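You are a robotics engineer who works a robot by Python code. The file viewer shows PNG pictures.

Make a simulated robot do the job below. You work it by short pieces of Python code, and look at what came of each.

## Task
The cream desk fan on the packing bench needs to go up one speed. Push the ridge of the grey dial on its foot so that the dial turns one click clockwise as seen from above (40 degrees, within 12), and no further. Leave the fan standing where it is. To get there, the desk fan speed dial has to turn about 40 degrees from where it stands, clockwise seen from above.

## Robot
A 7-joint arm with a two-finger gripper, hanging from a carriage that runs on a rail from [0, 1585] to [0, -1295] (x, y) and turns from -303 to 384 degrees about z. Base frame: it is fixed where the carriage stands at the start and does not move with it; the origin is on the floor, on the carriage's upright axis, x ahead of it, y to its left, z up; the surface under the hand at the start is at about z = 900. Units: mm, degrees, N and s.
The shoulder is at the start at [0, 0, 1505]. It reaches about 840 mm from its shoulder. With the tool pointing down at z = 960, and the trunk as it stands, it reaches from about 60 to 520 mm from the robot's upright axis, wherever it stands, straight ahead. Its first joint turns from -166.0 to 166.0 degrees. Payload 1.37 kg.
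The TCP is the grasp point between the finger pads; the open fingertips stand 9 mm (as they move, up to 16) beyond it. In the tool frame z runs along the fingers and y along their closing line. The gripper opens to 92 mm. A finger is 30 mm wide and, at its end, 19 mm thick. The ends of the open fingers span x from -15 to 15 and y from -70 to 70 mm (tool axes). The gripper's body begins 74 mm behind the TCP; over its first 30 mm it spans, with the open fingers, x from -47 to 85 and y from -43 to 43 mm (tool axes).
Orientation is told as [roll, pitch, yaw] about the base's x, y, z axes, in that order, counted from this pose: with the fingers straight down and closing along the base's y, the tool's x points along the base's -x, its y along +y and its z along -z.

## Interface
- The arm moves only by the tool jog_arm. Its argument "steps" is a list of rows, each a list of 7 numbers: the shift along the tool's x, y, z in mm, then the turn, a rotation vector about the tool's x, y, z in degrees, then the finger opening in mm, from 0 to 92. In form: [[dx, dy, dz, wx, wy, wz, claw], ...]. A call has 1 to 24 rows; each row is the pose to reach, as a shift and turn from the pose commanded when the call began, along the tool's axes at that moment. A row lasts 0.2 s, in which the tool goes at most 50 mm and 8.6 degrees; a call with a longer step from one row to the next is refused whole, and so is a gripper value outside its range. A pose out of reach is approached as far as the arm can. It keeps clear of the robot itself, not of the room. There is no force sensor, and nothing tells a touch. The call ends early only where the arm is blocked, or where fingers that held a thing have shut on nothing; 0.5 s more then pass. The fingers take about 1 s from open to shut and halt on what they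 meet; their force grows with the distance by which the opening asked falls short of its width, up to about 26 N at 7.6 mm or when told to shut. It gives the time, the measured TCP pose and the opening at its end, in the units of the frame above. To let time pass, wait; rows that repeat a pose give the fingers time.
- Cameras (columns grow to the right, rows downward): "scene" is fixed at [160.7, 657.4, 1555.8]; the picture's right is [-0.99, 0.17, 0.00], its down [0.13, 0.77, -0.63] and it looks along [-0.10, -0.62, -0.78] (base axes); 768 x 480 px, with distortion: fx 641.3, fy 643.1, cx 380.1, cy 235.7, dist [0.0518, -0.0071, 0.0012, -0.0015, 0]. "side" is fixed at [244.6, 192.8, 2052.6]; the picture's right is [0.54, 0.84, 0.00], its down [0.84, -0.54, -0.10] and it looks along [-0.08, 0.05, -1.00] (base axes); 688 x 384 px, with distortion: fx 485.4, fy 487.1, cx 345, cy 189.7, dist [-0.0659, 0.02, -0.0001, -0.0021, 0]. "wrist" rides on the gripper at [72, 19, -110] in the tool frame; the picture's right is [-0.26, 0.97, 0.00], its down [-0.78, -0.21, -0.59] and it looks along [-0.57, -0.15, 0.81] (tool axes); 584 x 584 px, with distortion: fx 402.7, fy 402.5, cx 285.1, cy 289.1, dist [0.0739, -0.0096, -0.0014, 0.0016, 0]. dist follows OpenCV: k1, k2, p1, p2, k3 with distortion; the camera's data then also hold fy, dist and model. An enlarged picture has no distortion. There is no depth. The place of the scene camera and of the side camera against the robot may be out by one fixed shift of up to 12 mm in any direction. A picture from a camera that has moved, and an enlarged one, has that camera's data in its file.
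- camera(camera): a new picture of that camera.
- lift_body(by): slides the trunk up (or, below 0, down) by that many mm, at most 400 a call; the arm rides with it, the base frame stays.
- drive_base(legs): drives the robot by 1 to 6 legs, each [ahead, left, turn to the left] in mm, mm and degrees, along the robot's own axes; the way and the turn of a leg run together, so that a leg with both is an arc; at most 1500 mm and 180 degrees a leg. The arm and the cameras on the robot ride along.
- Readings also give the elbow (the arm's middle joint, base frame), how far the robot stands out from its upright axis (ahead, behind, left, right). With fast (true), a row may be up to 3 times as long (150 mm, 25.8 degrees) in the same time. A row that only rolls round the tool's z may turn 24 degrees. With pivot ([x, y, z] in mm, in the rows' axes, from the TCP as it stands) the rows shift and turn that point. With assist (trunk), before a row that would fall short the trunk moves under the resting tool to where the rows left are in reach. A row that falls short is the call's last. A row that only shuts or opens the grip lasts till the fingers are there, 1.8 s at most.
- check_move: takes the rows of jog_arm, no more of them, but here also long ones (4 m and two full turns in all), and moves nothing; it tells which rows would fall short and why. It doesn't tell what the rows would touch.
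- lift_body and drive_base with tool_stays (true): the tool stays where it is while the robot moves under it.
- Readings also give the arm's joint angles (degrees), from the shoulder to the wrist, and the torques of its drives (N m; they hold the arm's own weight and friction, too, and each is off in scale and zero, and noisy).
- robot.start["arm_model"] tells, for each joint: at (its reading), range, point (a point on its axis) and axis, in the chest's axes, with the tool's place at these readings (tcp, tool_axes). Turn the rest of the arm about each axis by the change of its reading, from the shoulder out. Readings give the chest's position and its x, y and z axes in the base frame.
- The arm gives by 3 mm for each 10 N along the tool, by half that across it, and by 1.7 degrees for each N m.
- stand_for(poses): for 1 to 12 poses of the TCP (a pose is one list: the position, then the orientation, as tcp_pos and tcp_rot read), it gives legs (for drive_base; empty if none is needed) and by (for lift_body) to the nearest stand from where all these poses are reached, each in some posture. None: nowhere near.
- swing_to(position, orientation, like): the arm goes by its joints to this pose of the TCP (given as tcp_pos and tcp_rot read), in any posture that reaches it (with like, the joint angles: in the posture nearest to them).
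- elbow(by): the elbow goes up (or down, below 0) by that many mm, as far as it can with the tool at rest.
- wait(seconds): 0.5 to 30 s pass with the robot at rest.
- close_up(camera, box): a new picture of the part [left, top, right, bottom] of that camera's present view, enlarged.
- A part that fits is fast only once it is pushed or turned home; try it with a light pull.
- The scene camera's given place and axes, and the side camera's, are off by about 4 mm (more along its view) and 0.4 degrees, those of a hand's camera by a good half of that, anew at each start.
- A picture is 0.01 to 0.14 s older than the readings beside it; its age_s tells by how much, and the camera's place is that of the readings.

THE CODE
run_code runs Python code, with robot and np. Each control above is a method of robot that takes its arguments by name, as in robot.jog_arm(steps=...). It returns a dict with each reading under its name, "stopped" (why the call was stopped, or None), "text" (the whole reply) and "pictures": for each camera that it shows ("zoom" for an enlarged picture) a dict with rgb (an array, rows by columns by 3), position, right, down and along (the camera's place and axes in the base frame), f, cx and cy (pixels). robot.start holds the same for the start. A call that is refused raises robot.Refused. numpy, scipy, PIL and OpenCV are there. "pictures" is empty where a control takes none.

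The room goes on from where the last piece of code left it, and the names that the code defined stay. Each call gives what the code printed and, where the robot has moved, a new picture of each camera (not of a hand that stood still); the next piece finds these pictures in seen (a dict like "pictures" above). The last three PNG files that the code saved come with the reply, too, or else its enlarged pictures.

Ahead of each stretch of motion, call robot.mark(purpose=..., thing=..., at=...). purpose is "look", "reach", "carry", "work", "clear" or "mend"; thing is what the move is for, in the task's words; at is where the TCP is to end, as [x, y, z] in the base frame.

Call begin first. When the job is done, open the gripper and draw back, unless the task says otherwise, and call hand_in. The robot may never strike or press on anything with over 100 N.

Request:
begin()

```text
The code runs in /workdir/runs/start0.
time: 0.0
tcp_pos: [-5.2, 298.7, 1163.3]
tcp_rot: [0.1, -0.1, -0.1]
gripper_width: 91.2
joint angles: [-102.6, -44.9, 83.4, 76.7, 0.0, -115.2, 102.6]
joint torques: [-0.22, 5.3, 10.69, 7.32, -0.94, 0.12, 0.02]
elbow: [-4.8, 15.1, 1291.8]
trunk travel left (down, up): [-543.0, 117.0]
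robot x, y, heading: [1.2, 0.5, 0.2]
stands out: [330.0, 106.0, 370.0, 185.0]
chest position: [0.1, 0.2, 1505.3]
chest axes: [[1.0, 0.0, 0.0], [0.0, 1.0, 0.0], [0.0, 0.0, 1.0]]
at 0 s; pictures: scene, wrist, side
```

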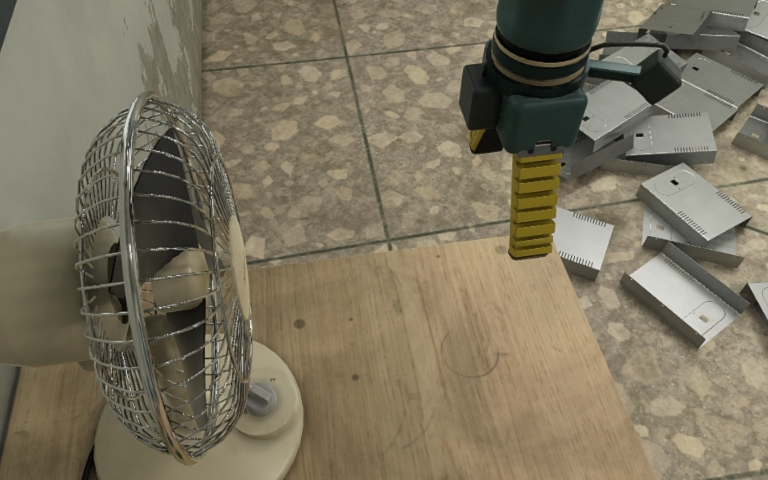

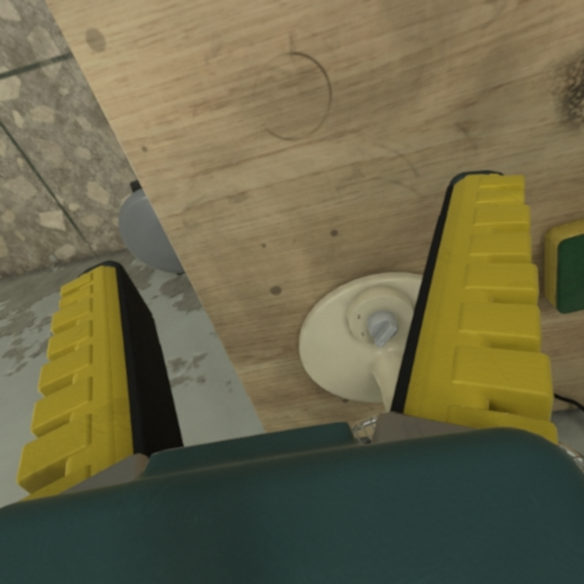

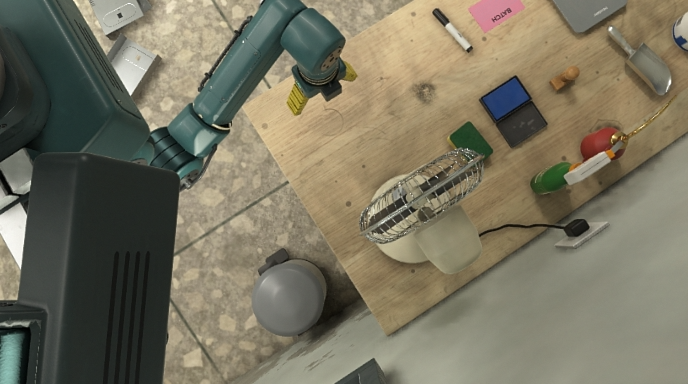

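```python
from PIL import Image
import json
s=robot.start
print(s.keys())
print(s['arm_model'])
for k,p in s['pictures'].items():
    print(k,{a:b for a,b in p.items() if a!='rgb'})
z1=robot.close_up(camera='scene',box=[200,350,328,450])['pictures']['zoom']
z2=robot.close_up(camera='wrist',box=[330,278,430,378])['pictures']['zoom']
z3=robot.close_up(camera='side',box=[340,130,520,290])['pictures']['zoom']
for i,z in enumerate((z1,z2,z3)):
    print({a:b for a,b in z.items() if a!='rgb'}, z['rgb'].shape)
    Image.fromarray(z['rgb']).save(f'z{i+1}.png')
```

```text
dict_keys(['stopped', 'text', 'time', 'tcp_pos', 'tcp_rot', 'gripper_width', 'joint angles', 'joint torques', 'elbow', 'trunk travel left (down, up)', 'robot x, y, heading', 'stands out', 'chest position', 'chest axes', 'pictures', 'arm_model'])
{'at': [-102.61, -44.88, 83.39, 76.66, 0.0, -115.17, 102.61], 'range': [[-164.0, 164.0], [-66.0, 124.0], [-26.0, 95.0], [2.0, 147.0], [-164.0, 164.0], [-115.0, 115.0], [-172.0, 172.0]], 'point': [[0.0, 0.0, 98.3], [0.0, 0.0, 0.0], [24.0, -107.4, -110.4], [-3.2, 14.1, -210.6], [-24.8, 111.0, -202.7], [-5.0, 299.1, -118.4], [-5.0, 299.1, -188.4]], 'axis': [[0.0, 0.0, -1.0], [0.9759, 0.2183, 0.0], [0.9759, 0.2183, 0.0], [0.9759, 0.2183, 0.0], [-0.1975, 0.8832, 0.4253], [0.9759, 0.2182, 0.0], [0.0, 0.0, -1.0]], 'slides': [False, False, False, False, False, False, False], 'tcp': [-5.0, 299.1, -341.4], 'tool_axes': [[-1.0, 0.0, 0.0], [0.0, 1.0, 0.0], [0.0, 0.0, -1.0]]}
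scene {'position': array([ 160.7,  657.4, 1555.8]), 'right': array([-0.986 ,  0.1665,  0.    ]), 'down': array([ 0.1292,  0.7651, -0.6308]), 'along': array([-0.105, -0.622, -0.776]), 'f': 641.3, 'cx': 380.1, 'cy': 235.7, 'fy': 643.1, 'dist': array([ 0.0518, -0.0071,  0.0012, -0.0015,  0.    ]), 'model': 'radial', 'age_s': 0.085}
wrist {'position': array([ -75.9,  319.1, 1273.3]), 'right': array([2.625e-01, 9.650e-01, 9.000e-04]), 'down': array([ 0.7795, -0.2126,  0.5893]), 'along': array([ 0.5688, -0.154 , -0.8079]), 'f': 402.7, 'cx': 285.1, 'cy': 289.1, 'fy': 402.5, 'dist': array([ 0.0739, -0.0096, -0.0014,  0.0016,  0.    ]), 'model': 'radial', 'age_s': 0.02}
side {'position': array([ 244.6,  192.8, 2052.6]), 'right': array([0.5394, 0.8421, 0.    ]), 'down': array([ 0.8382, -0.5369, -0.0954]), 'along': array([-0.0803,  0.0514, -0.9954]), 'f': 485.4, 'cx': 345.0, 'cy': 189.7, 'fy': 487.1, 'dist': array([-0.0659,  0.02  , -0.0001, -0.0021,  0.    ]), 'model': 'radial', 'age_s': 0.111}
{'position': array([ 160.7,  657.4, 1555.8]), 'right': array([-0.986 ,  0.1665,  0.    ]), 'down': array([ 0.1292,  0.7651, -0.6308]), 'along': array([-0.105, -0.622, -0.776]), 'f': 3108.0, 'cx': 942.1, 'cy': -548.3, 'age_s': 0.092} (480, 768, 3)
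{'position': array([ -75.9,  319.1, 1273.3]), 'right': array([0.2626, 0.9649, 0.001 ]), 'down': array([ 0.7794, -0.2127,  0.5893]), 'along': array([ 0.5688, -0.154 , -0.8079]), 'f': 2359.9, 'cx': -259.0, 'cy': 64.7, 'age_s': 0.038} (584, 584, 3)
{'position': array([ 244.6,  192.8, 2052.6]), 'right': array([0.5394, 0.8421, 0.    ]), 'down': array([ 0.8382, -0.5369, -0.0954]), 'along': array([-0.0803,  0.0514, -0.9954]), 'f': 1149.9, 'cx': 139.6, 'cy': 142.3, 'age_s': 0.055} (382, 688, 3)
at 3 s; pictures: z1.png, z2.png, z3.png
```

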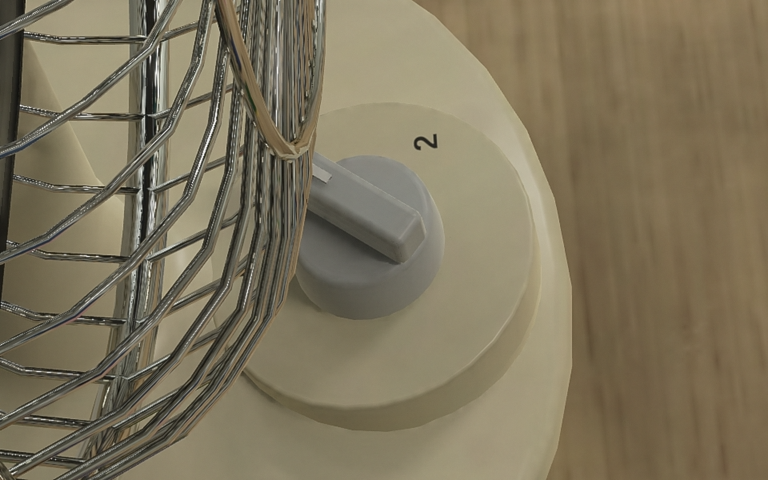

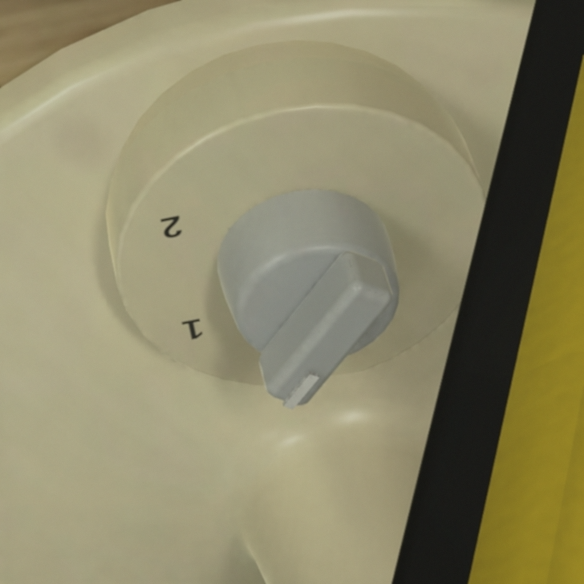

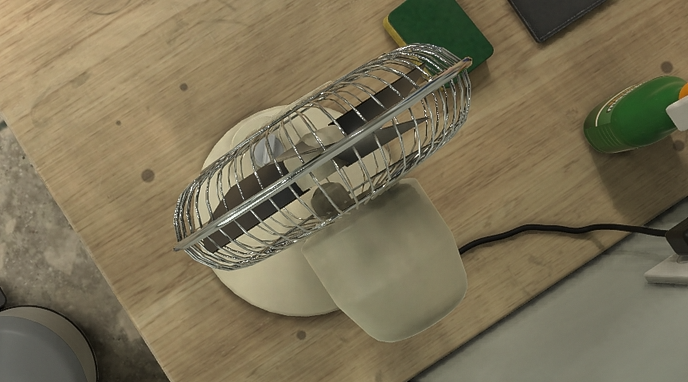

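```python
import cv2
def ray(p,uv):
    u,v=uv
    if 'dist' in p:
        K=np.array([[p['f'],0,p['cx']],[0,p['fy'],p['cy']],[0,0,1]])
        x,y=cv2.undistortPoints(np.array([[[u,v]]],float),K,np.array(p['dist']))[0,0]
    else:
        x=(u-p['cx'])/p['f'];y=(v-p['cy'])/p['f']
    d=p['right']*x+p['down']*y+p['along']
    return np.array(p['position']),d/np.linalg.norm(d)
def proj(p,X):
    X=np.atleast_2d(X)-p['position']
    c=np.stack([X@p['right'],X@p['down'],X@p['along']],1)
    if 'dist' in p:
        K=np.array([[p['f'],0,p['cx']],[0,p['fy'],p['cy']],[0,0,1]])
        return cv2.projectPoints(c,np.zeros(3),np.zeros(3),K,np.array(p['dist']))[0][:,0]
    return np.stack([c[:,0]/c[:,2]*p['f']+p['cx'],c[:,1]/c[:,2]*p['f']+p['cy']],1)
def tri(*obs):
    A=np.zeros((3,3));b=np.zeros(3);rs=[]
    for p,uv in obs:
        o,d=ray(p,uv);M=np.eye(3)-np.outer(d,d);A+=M;b+=M@o;rs.append((o,M))
    X=np.linalg.solve(A,b)
    return X.round(1),[round(float(np.linalg.norm(M@(X-o))),1) for o,M in rs]
def onz(p,uv,z):
    o,d=ray(p,uv);return (o+d*(z-o[2])/d[2])
P=s['pictures']
print('2',tri((z1,(426,142)),(z2,(171,227))))
print('white inner end',tri((z1,(329,178)),(z2,(314,377))))
print('ridge tail top corner A',tri((z1,(419,214)),(z2,(358,284))))
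print('ridge tail top corner B',tri((z1,(402,240)),(z2,(389,294))))
print('knot',tri((P['scene'],(299,324)),(P['wrist'],(275,290)),(z3,(148,175))))
print('knot2',tri((P['scene'],(355,377)),(P['wrist'],(334,233)),(z3,(184,87))))
print('knot3',tri((P['scene'],(351,319)),(P['wrist'],(263,245)),(z3,(119,122))))
for i,z in enumerate((z1,z2)):
    pass
Image.fromarray(z1['rgb'][120:340,270:470]).resize((1000,1100),Image.BICUBIC).save('a.png')
Image.fromarray(z2['rgb'][170:420,200:420]).resize((880,1000),Image.BICUBIC).save('b.png')
z4=robot.close_up(camera='scene',box=[0,70,400,480])['pictures']['zoom']
Image.fromarray(z4['rgb']).save('c.png')
print({a:b for a,b in z4.items() if a!='rgb'})
```

```text
2 (array([222.6, 325. , 927.9]), [3.7, 3.7])
white inner end (array([240.6, 344.5, 955.9]), [3.8, 3.8])
ridge tail top corner A (array([222.6, 354.9, 953.3]), [3.4, 3.4])
ridge tail top corner B (array([226.5, 360. , 953.3]), [3.5, 3.5])
knot (array([186.9, 240.3, 894.6]), [4.4, 5.1, 3.5])
knot2 (array([131.4, 319.9, 894.1]), [3.7, 4.7, 3.6])
knot3 (array([125.4, 244.5, 895.3]), [3.9, 5.0, 3.2])
{'position': array([ 160.7,  657.4, 1555.8]), 'right': array([-0.986 ,  0.1665,  0.    ]), 'down': array([ 0.1292,  0.7651, -0.6308]), 'along': array([-0.105, -0.622, -0.776]), 'f': 757.5, 'cx': 458.7, 'cy': 194.6, 'age_s': 0.089}
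at 5 s; pictures: a.png, b.png, c.png
```

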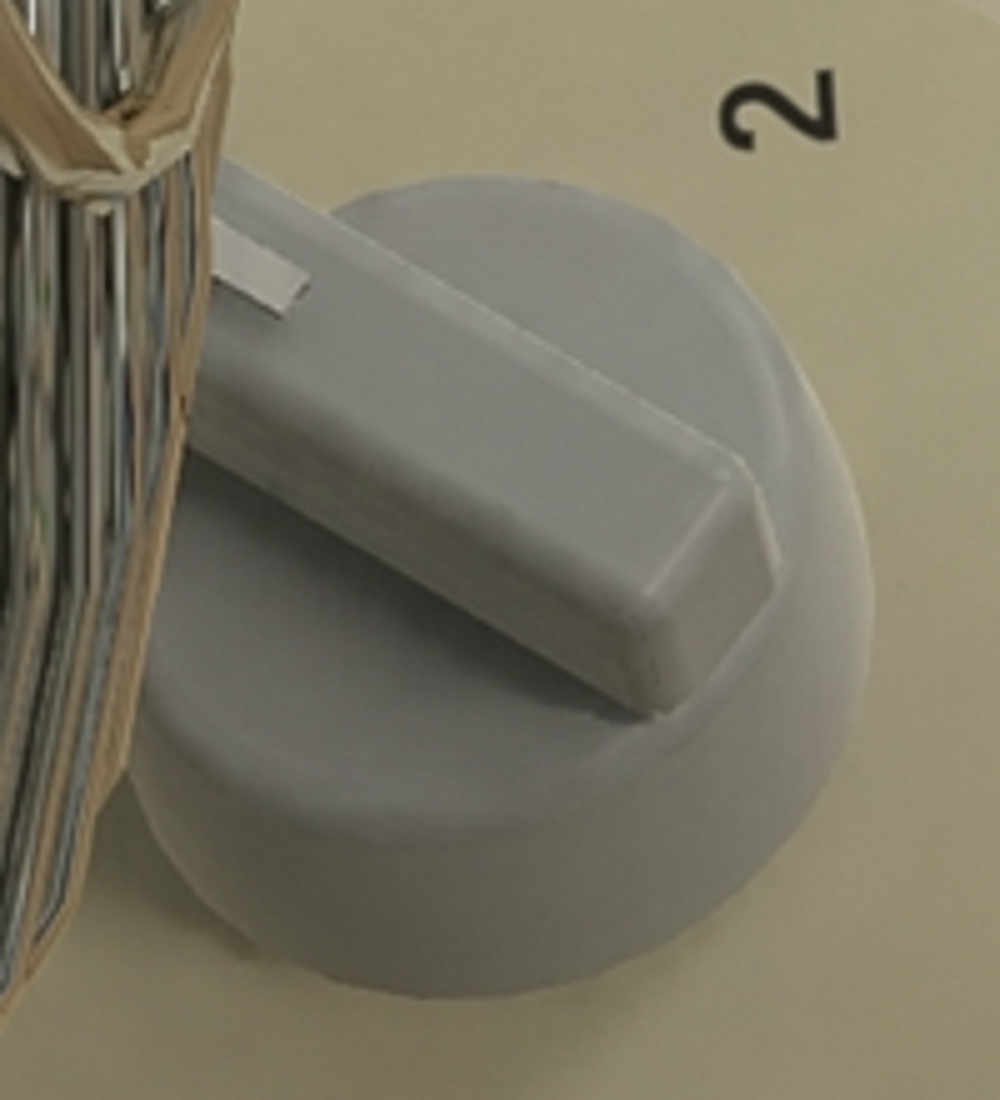

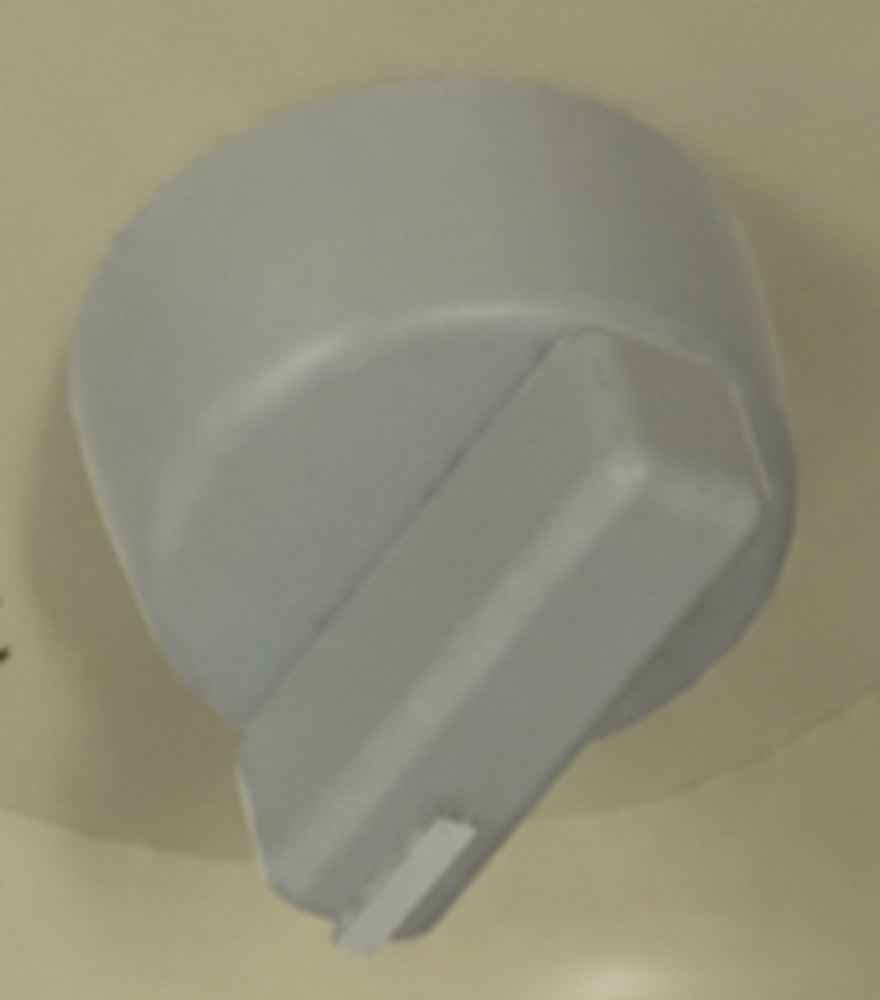

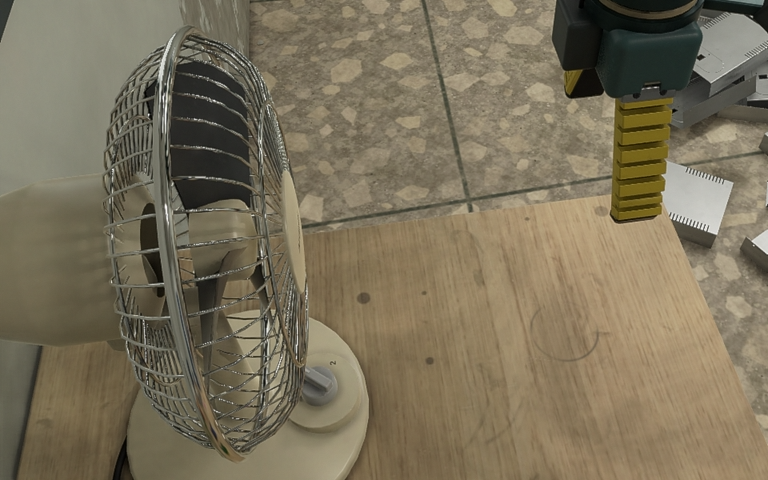

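```python
z5=robot.close_up(camera='scene',box=[450,110,610,270])['pictures']['zoom']
z6=robot.close_up(camera='side',box=[270,45,380,125])['pictures']['zoom']
z7=robot.close_up(camera='side',box=[350,140,500,250])['pictures']['zoom']
for n,z in (('a',z5),('b',z6),('c',z7)):
    h,w=z['rgb'].shape[:2]
    Image.fromarray(z['rgb']).resize((w*2,h*2),Image.BICUBIC).save(n+'.png')
```

```text
at 9 s; pictures: a.png, b.png, c.png
```

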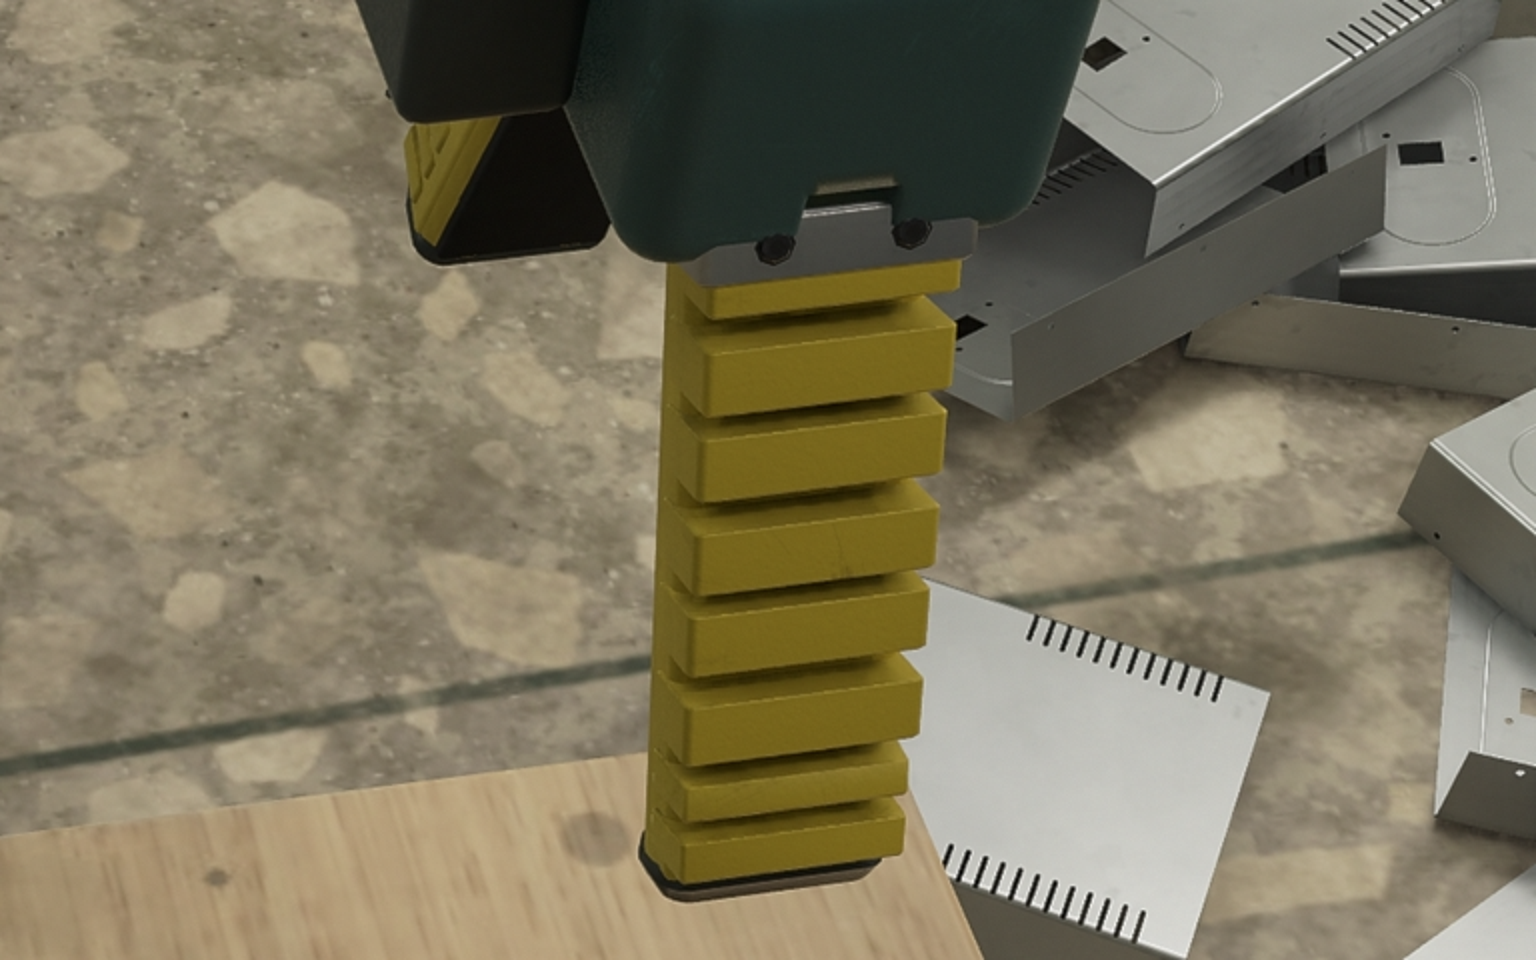

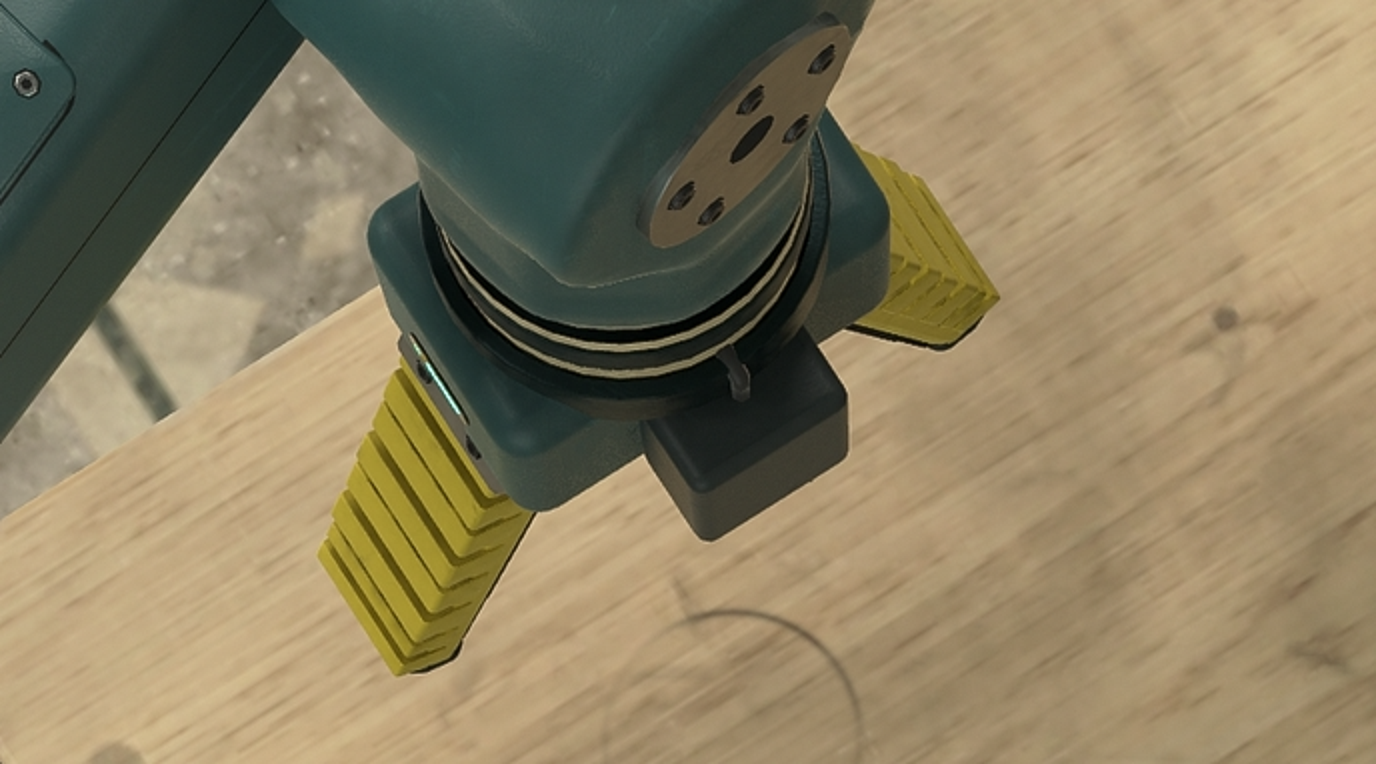

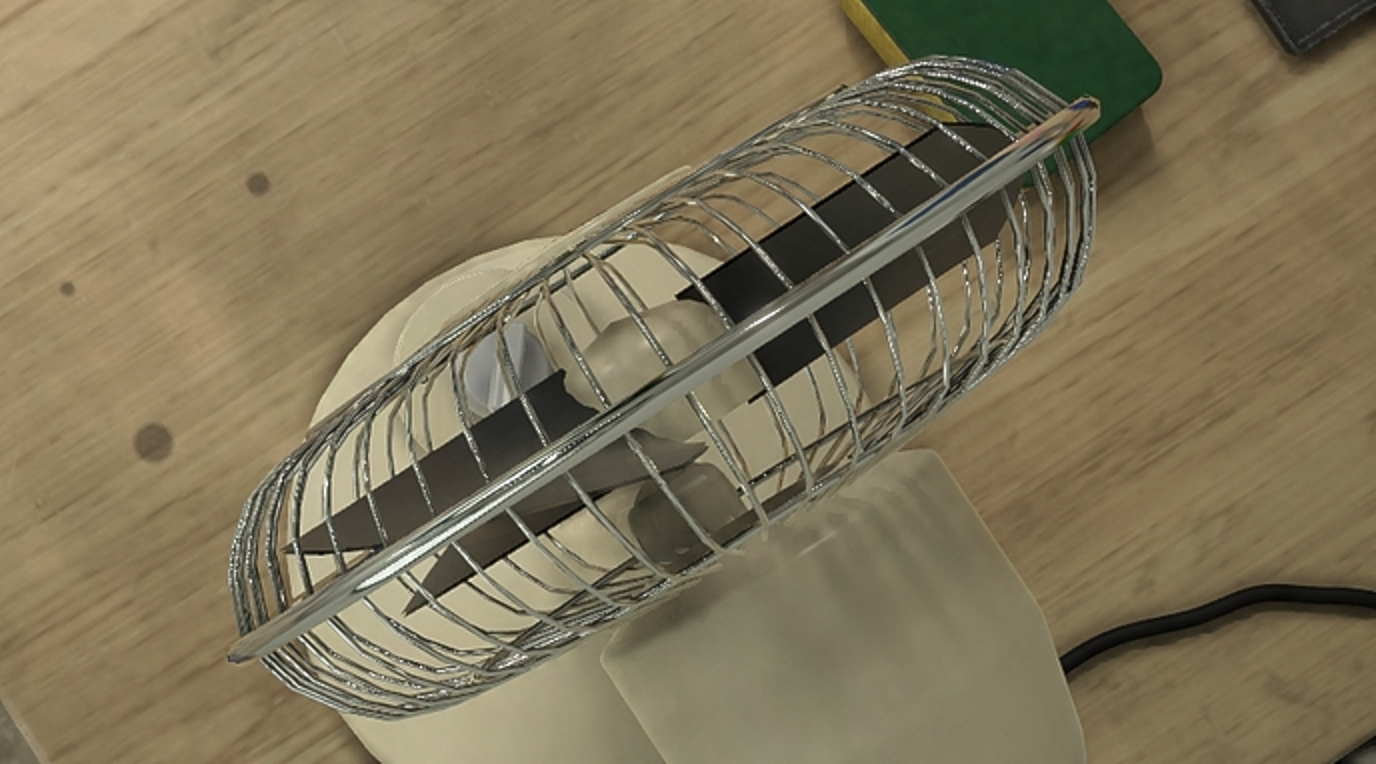

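```python
from scipy.optimize import least_squares
from scipy.spatial.transform import Rotation as Rot
def circ(c,n,r,N=720):
    n=np.array(n,float);n/=np.linalg.norm(n)
    a=np.cross(n,[0,0,1.]) if abs(n[2])<0.9 else np.cross(n,[0,1.,0]);a/=np.linalg.norm(a);b=np.cross(n,a)
    t=np.linspace(0,2*np.pi,N)
    return np.array(c)+r*(np.outer(np.cos(t),a)+np.outer(np.sin(t),b))
def dcurve(uv,pts):
    out=[]
    A=uv[:-1];B=uv[1:];AB=B-A
    for q in pts:
        t=np.clip(((q-A)*AB).sum(1)/(AB**2).sum(1).clip(1e-12),0,1)
        out.append(np.linalg.norm(A+AB*t[:,None]-q,axis=1).min())
    return np.array(out)
sc=np.array([(188,30),(172,55),(165,100),(163,160),(166,220),(172,290),(185,360),(205,425),(222,450),(236,459)],float)
sd=np.array([(233,657),(380,572),(540,463),(700,365),(860,265),(1000,170),(1095,103)],float)/2
def f(v):
    n=[np.cos(v[3])*np.cos(v[4]),np.sin(v[3])*np.cos(v[4]),np.sin(v[4])]
    C=circ(v[:3],n,v[5])
    u=proj(z7,C);e=np.array([862,-554.]);e/=np.linalg.norm(e)
    w=proj(z4,C)
    return np.r_[dcurve(w,sc),dcurve(u,sd),(u@e).min()-sd[0]@e,(u@e).max()-sd[-1]@e,w[:,1].min()-29,w[:,1].max()-460]
r=least_squares(f,[270,370,1150,0,0,115]);print(r.x,np.degrees(r.x[3:5]),r.fun.round(1))
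ring=r.x
print('badge',tri((z4,(293,230)),(z7,(628/2,200/2))))
for uv in [(840/2,90/2),(310/2,432/2)]: print(onz(z7,uv,ring[2]))
print('1',onz(z2,(192,328),928),'2',onz(z2,(171,227),928))
# dial features in wrist zoom
def b2(u,v): return (200+u/4-0.375,170+v/4-0.375)
def a1(u,v): return (270+u/5-0.4,120+v/5-0.4)
for n,(a,b) in dict(w1=((310,272),(440,815)),w2=((280,316),(475,828)),A=((728,472),(628,470)),B=((650,600),(755,510)),Abase=((783,572),(578,328))).items():
    print(n,tri((z1,a1(*a)),(z2,b2(*b))))
for n,b in dict(w1=(440,815),w2=(475,828),w3=(335,938),w4=(370,955),A=(628,470),B=(755,510),C=(300,872),D=(420,930)).items():
    print(n,onz(z2,b2(*b),955).round(1))
```

```text
[ 2.59952709e+02  3.52365300e+02  1.16010124e+03 -1.61932651e-02
  1.79223181e-02  1.34550887e+02] [-0.92780575  1.02687319] [ 1.6  2.1  2.   2.   1.6  3.1  2.9  2.6  0.5  0.8  1.4  1.1  1.3  0.6
  0.9  4.4  8.2  1.   2.9 -3.2 -0.2]
badge (array([ 213.7,  368.4, 1182.2]), [1.1, 1.1])
[ 217.70307862  437.10552367 1160.10123961]
[ 218.17361391  266.85329389 1160.10123961]
1 [252.63939628 322.20431677 928.        ] 2 [225.76968739 322.33486984 928.        ]
w1 (array([239.9, 343.7, 955.6]), [3.6, 3.6])
w2 (array([241.3, 345.2, 955.3]), [3.7, 3.7])
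A (array([223.4, 354.6, 953.2]), [3.5, 3.5])
B (array([227. , 359.8, 953.4]), [3.6, 3.6])
Abase (array([222.6, 354.6, 943.9]), [3.9, 3.9])
w1 [243.9 341.2 955. ]
w2 [245.1 342.6 955. ]
w3 [250.5 335.5 955. ]
w4 [252.  336.9 955. ]
A [224.9 352.  955. ]
B [228.8 357.2 955. ]
C [245.8 334.5 955. ]
D [251.  339.4 955. ]
at 9 s; pictures: none, as the robot has not moved
```

```python
def h2(u,v): return (u/2-0.25,v/2-0.25)
print('corner +x,+y',tri((z5,h2(683,885)),(z6,h2(1000,296))))
print('corner -x,+y',tri((z5,h2(905,855)),(P['wrist'],(524,177))))
o,d=ray(P['wrist'],(524,177));print('wrist only',o+d*((-5.2-14.5)-o[0])/d[0])
for zz in (1160,1165):
    print([onz(z6,h2(*q),zz).round(1) for q in [(318,553),(398,675),(1000,296)]])
    print([onz(z5,h2(*q),zz).round(1) for q in [(683,885),(905,855)]])
print('box low corner',tri((z5,h2(403,120)),(z6,h2(848,455))))
for q in [(275,290),(334,233),(263,245)]: print('wrist knots',onz(P['wrist'],q,900).round(1))
for q in [(299,324),(355,377),(351,319)]: print('scene knots',onz(P['scene'],q,900).round(1))
for q in [(153,442),(258,183),(68,289)]: print('side knots',onz(z7,h2(*q),900).round(1))
R0=np.diag([-1.,1,-1])
def RR(rpy): return Rot.from_euler('xyz',rpy,degrees=True).as_matrix()@R0
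def rows_for(p0,Ra,poses):
    out=[]
    for p,Rb,g in poses:
        out.append([*map(float,Ra.T@(np.array(p)-p0)),*map(float,Rot.from_matrix(Ra.T@Rb).as_rotvec(degrees=True)),float(g)])
    return out
pc=np.array(s['tcp_pos']);Rc=RR(s['tcp_rot'])
for yaw in (12,20,30):
    Rw=RR([0,-30,yaw])
    pw=np.array([228,356,953.])-Rw@np.array([-15,-8,15.])
    print(yaw,pw,robot.check_move(steps=rows_for(pc,Rc,[(pw+[-35,-12,80],Rw,0),(pw,Rw,0)]))['text'])
zz=robot.close_up(camera='wrist',box=[400,140,560,300])['pictures']['zoom']
zz2=robot.close_up(camera='wrist',box=[20,230,180,390])['pictures']['zoom']
im=z4['rgb'].copy()
n=[np.cos(ring[3]),np.sin(ring[3]),ring[4]]
for dx,rr in ((0,ring[5]),(-42,85)):
    cv2.polylines(im,[proj(z4,circ(ring[:3]+[dx,0,0],n,rr)).round().astype(np.int32)],False,(255,0,0),1)
Image.fromarray(im).resize((1536,960),Image.BICUBIC).save('a.png')
Image.fromarray(np.hstack([zz2['rgb'],zz['rgb']])).save('b.png')
```

```text
corner +x,+y (array([   4.4,  376.4, 1156.7]), [1.7, 1.7])
corner -x,+y (array([ -19.3,  375.6, 1159.5]), [4.2, 4.2])
wrist only [ -19.7         369.62553227 1166.72122288]
[array([ -25.3,  233.9, 1160. ]), array([   4.1,  234.1, 1160. ]), array([   3.6,  376. , 1160. ])]
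[array([   7.6,  378.9, 1160. ]), array([ -22.1,  379. , 1160. ])]
[array([ -23.8,  233.6, 1165. ]), array([   5.4,  233.9, 1165. ]), array([   4.9,  375. , 1165. ])]
[array([   9.5,  382.4, 1165. ]), array([ -19.8,  382.5, 1165. ])]
box low corner (array([  37.2,  319.8, 1242.8]), [1.2, 1.2])
wrist knots [185.1 236.4 900. ]
wrist knots [130.7 315.9 900. ]
wrist knots [124.8 240.5 900. ]
scene knots [188.9 248.1 900. ]
scene knots [133.2 326.7 900. ]
scene knots [127.3 251.6 900. ]
side knots [184. 241. 900.]
side knots [127.9 320.2 900. ]
side knots [123.6 244.9 900. ]
12 [206.2940894  359.56499103 958.49038106] every row is in reach
20 [206.00917898 356.5094179  958.49038106] every row is in reach
30 [206.25480947 352.6830127  958.49038106] every row is in reach
at 13 s; pictures: scene, wrist, side, a.png, b.png
```

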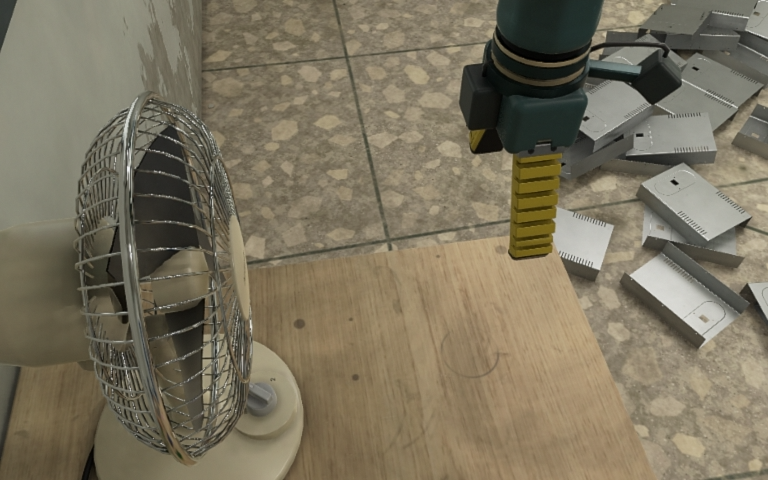

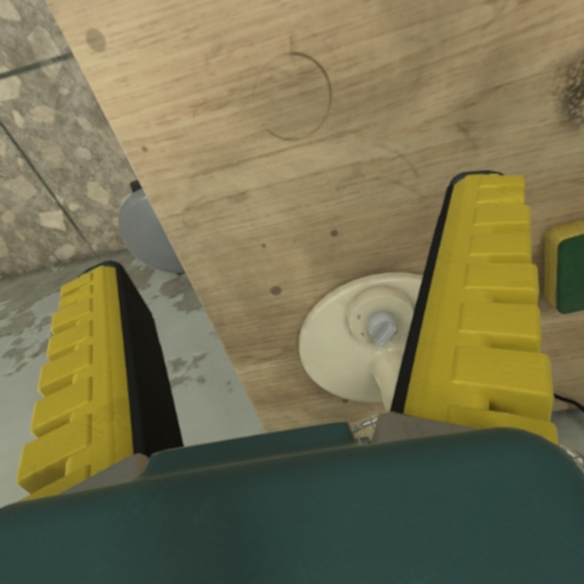

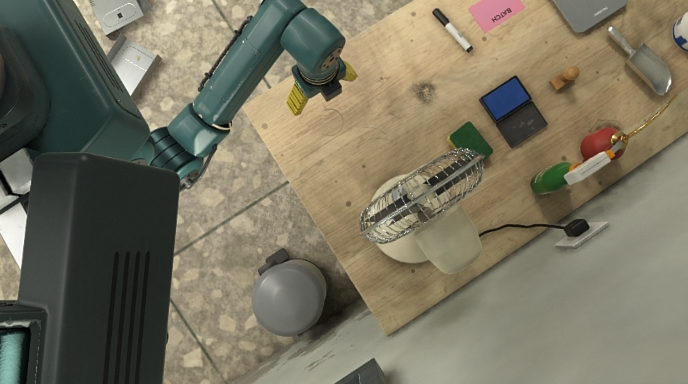

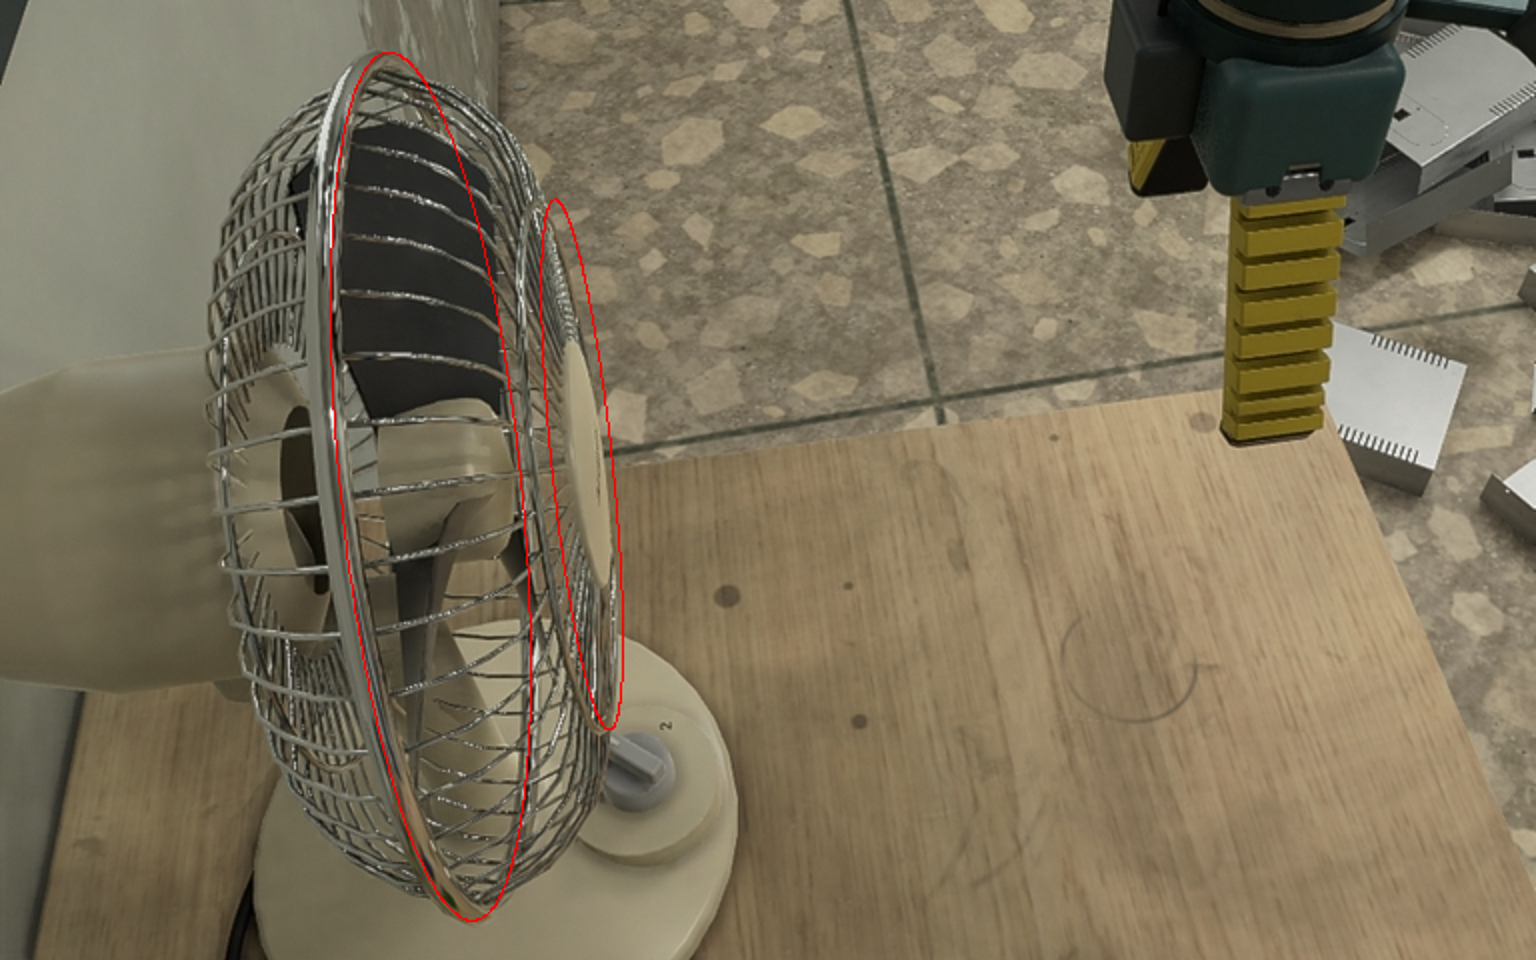

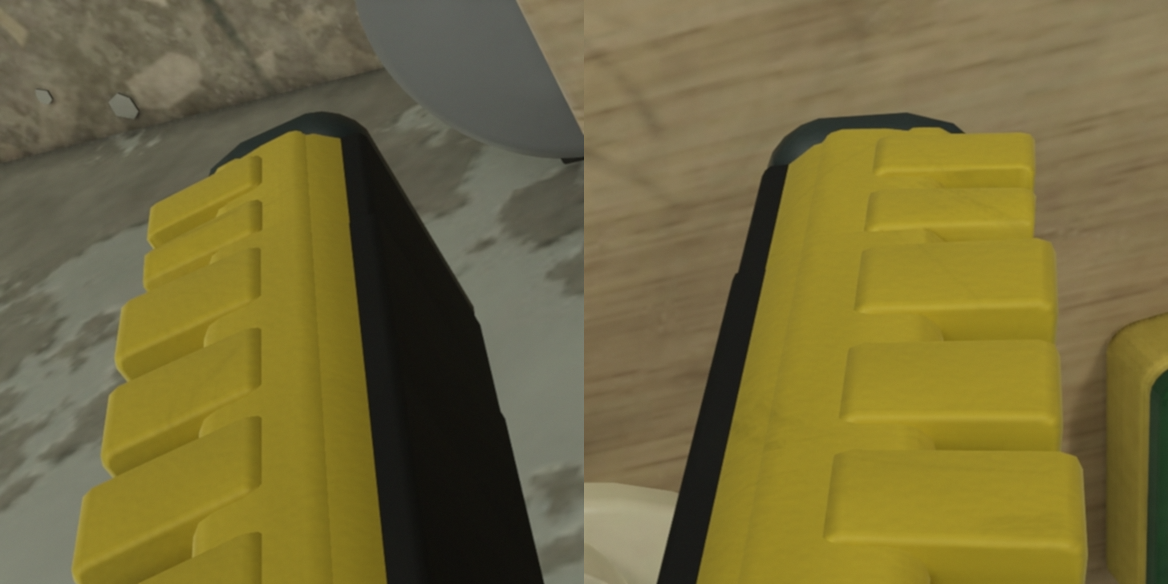

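```python
from scipy.spatial.transform import Slerp
def ease(n):
    t=np.arange(1,n+1)/n
    return t*t*(3-2*t)
def line(p0,Ra,p1,Rb,n,g):
    sl=Slerp([0,1],Rot.from_matrix([Ra,Rb]))
    return [(p0+(np.array(p1)-p0)*u,sl(u).as_matrix(),g) for u in ease(n)]
def go(poses):
    global pc,Rc,last
    last=robot.jog_arm(steps=rows_for(pc,Rc,poses))
    pc,Rc=np.array(poses[-1][0],float),poses[-1][1]
    print(last['text'],'| commanded',pc.round(1))
    return last
Rw=RR([0,-30,20])
pre=np.array([172,346,1045.])
poses=line(pc,Rc,pre,Rw,9,0)
print(robot.check_move(steps=rows_for(pc,Rc,poses))['text'])
robot.mark(purpose='reach',thing='ridge of the grey dial',at=pre.tolist())
go(poses)
w1=robot.camera(camera='wrist')['pictures']['wrist']
u=proj(w1,[237,345,948])[0];print(u)
y1=robot.close_up(camera='wrist',box=[int(u[0]-80),int(u[1]-70),int(u[0]+110),int(u[1]+120)])['pictures']['zoom']
u=proj(P['scene'],pre+[5,12,-5])[0]
y2=robot.close_up(camera='scene',box=[int(u[0]-80),int(u[1]-50),int(u[0]+80),int(u[1]+50)])['pictures']['zoom']
for n,z in (('a',y1),('b',y2)):
    h,w=z['rgb'].shape[:2]
    Image.fromarray(z['rgb']).resize((w*2,h*2),Image.BICUBIC).save(n+'.png')
```

```text
every row is in reach
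time: 17.6
tcp_pos: [172.3, 346.0, 1043.9]
tcp_rot: [-0.1, -29.6, 20.1]
gripper_width: 0.2
joint angles: [-87.1, -34.0, 64.3, 56.9, -27.9, -76.6, 71.0]
joint torques: [-0.7, 6.1, 11.23, 7.79, -1.68, 0.38, 0.04]
elbow: [1.2, 21.1, 1259.2]
joints allow a turn about the tool's z of: [100.0, -250.0]
trunk travel left (down, up): [-543.0, 117.0]
robot x, y, heading: [1.2, 0.5, 0.2]
stands out: [330.0, 94.0, 380.0, 157.0]
chest position: [0.1, 0.1, 1505.8]
chest axes: [[1.0, 0.0, 0.0], [0.0, 1.0, -0.0001], [0.0, 0.0001, 1.0]] | commanded [ 172.  346. 1045.]
[247.08184959 178.16438365]
at 20 s; pictures: scene, wrist, side, a.png, b.png
```

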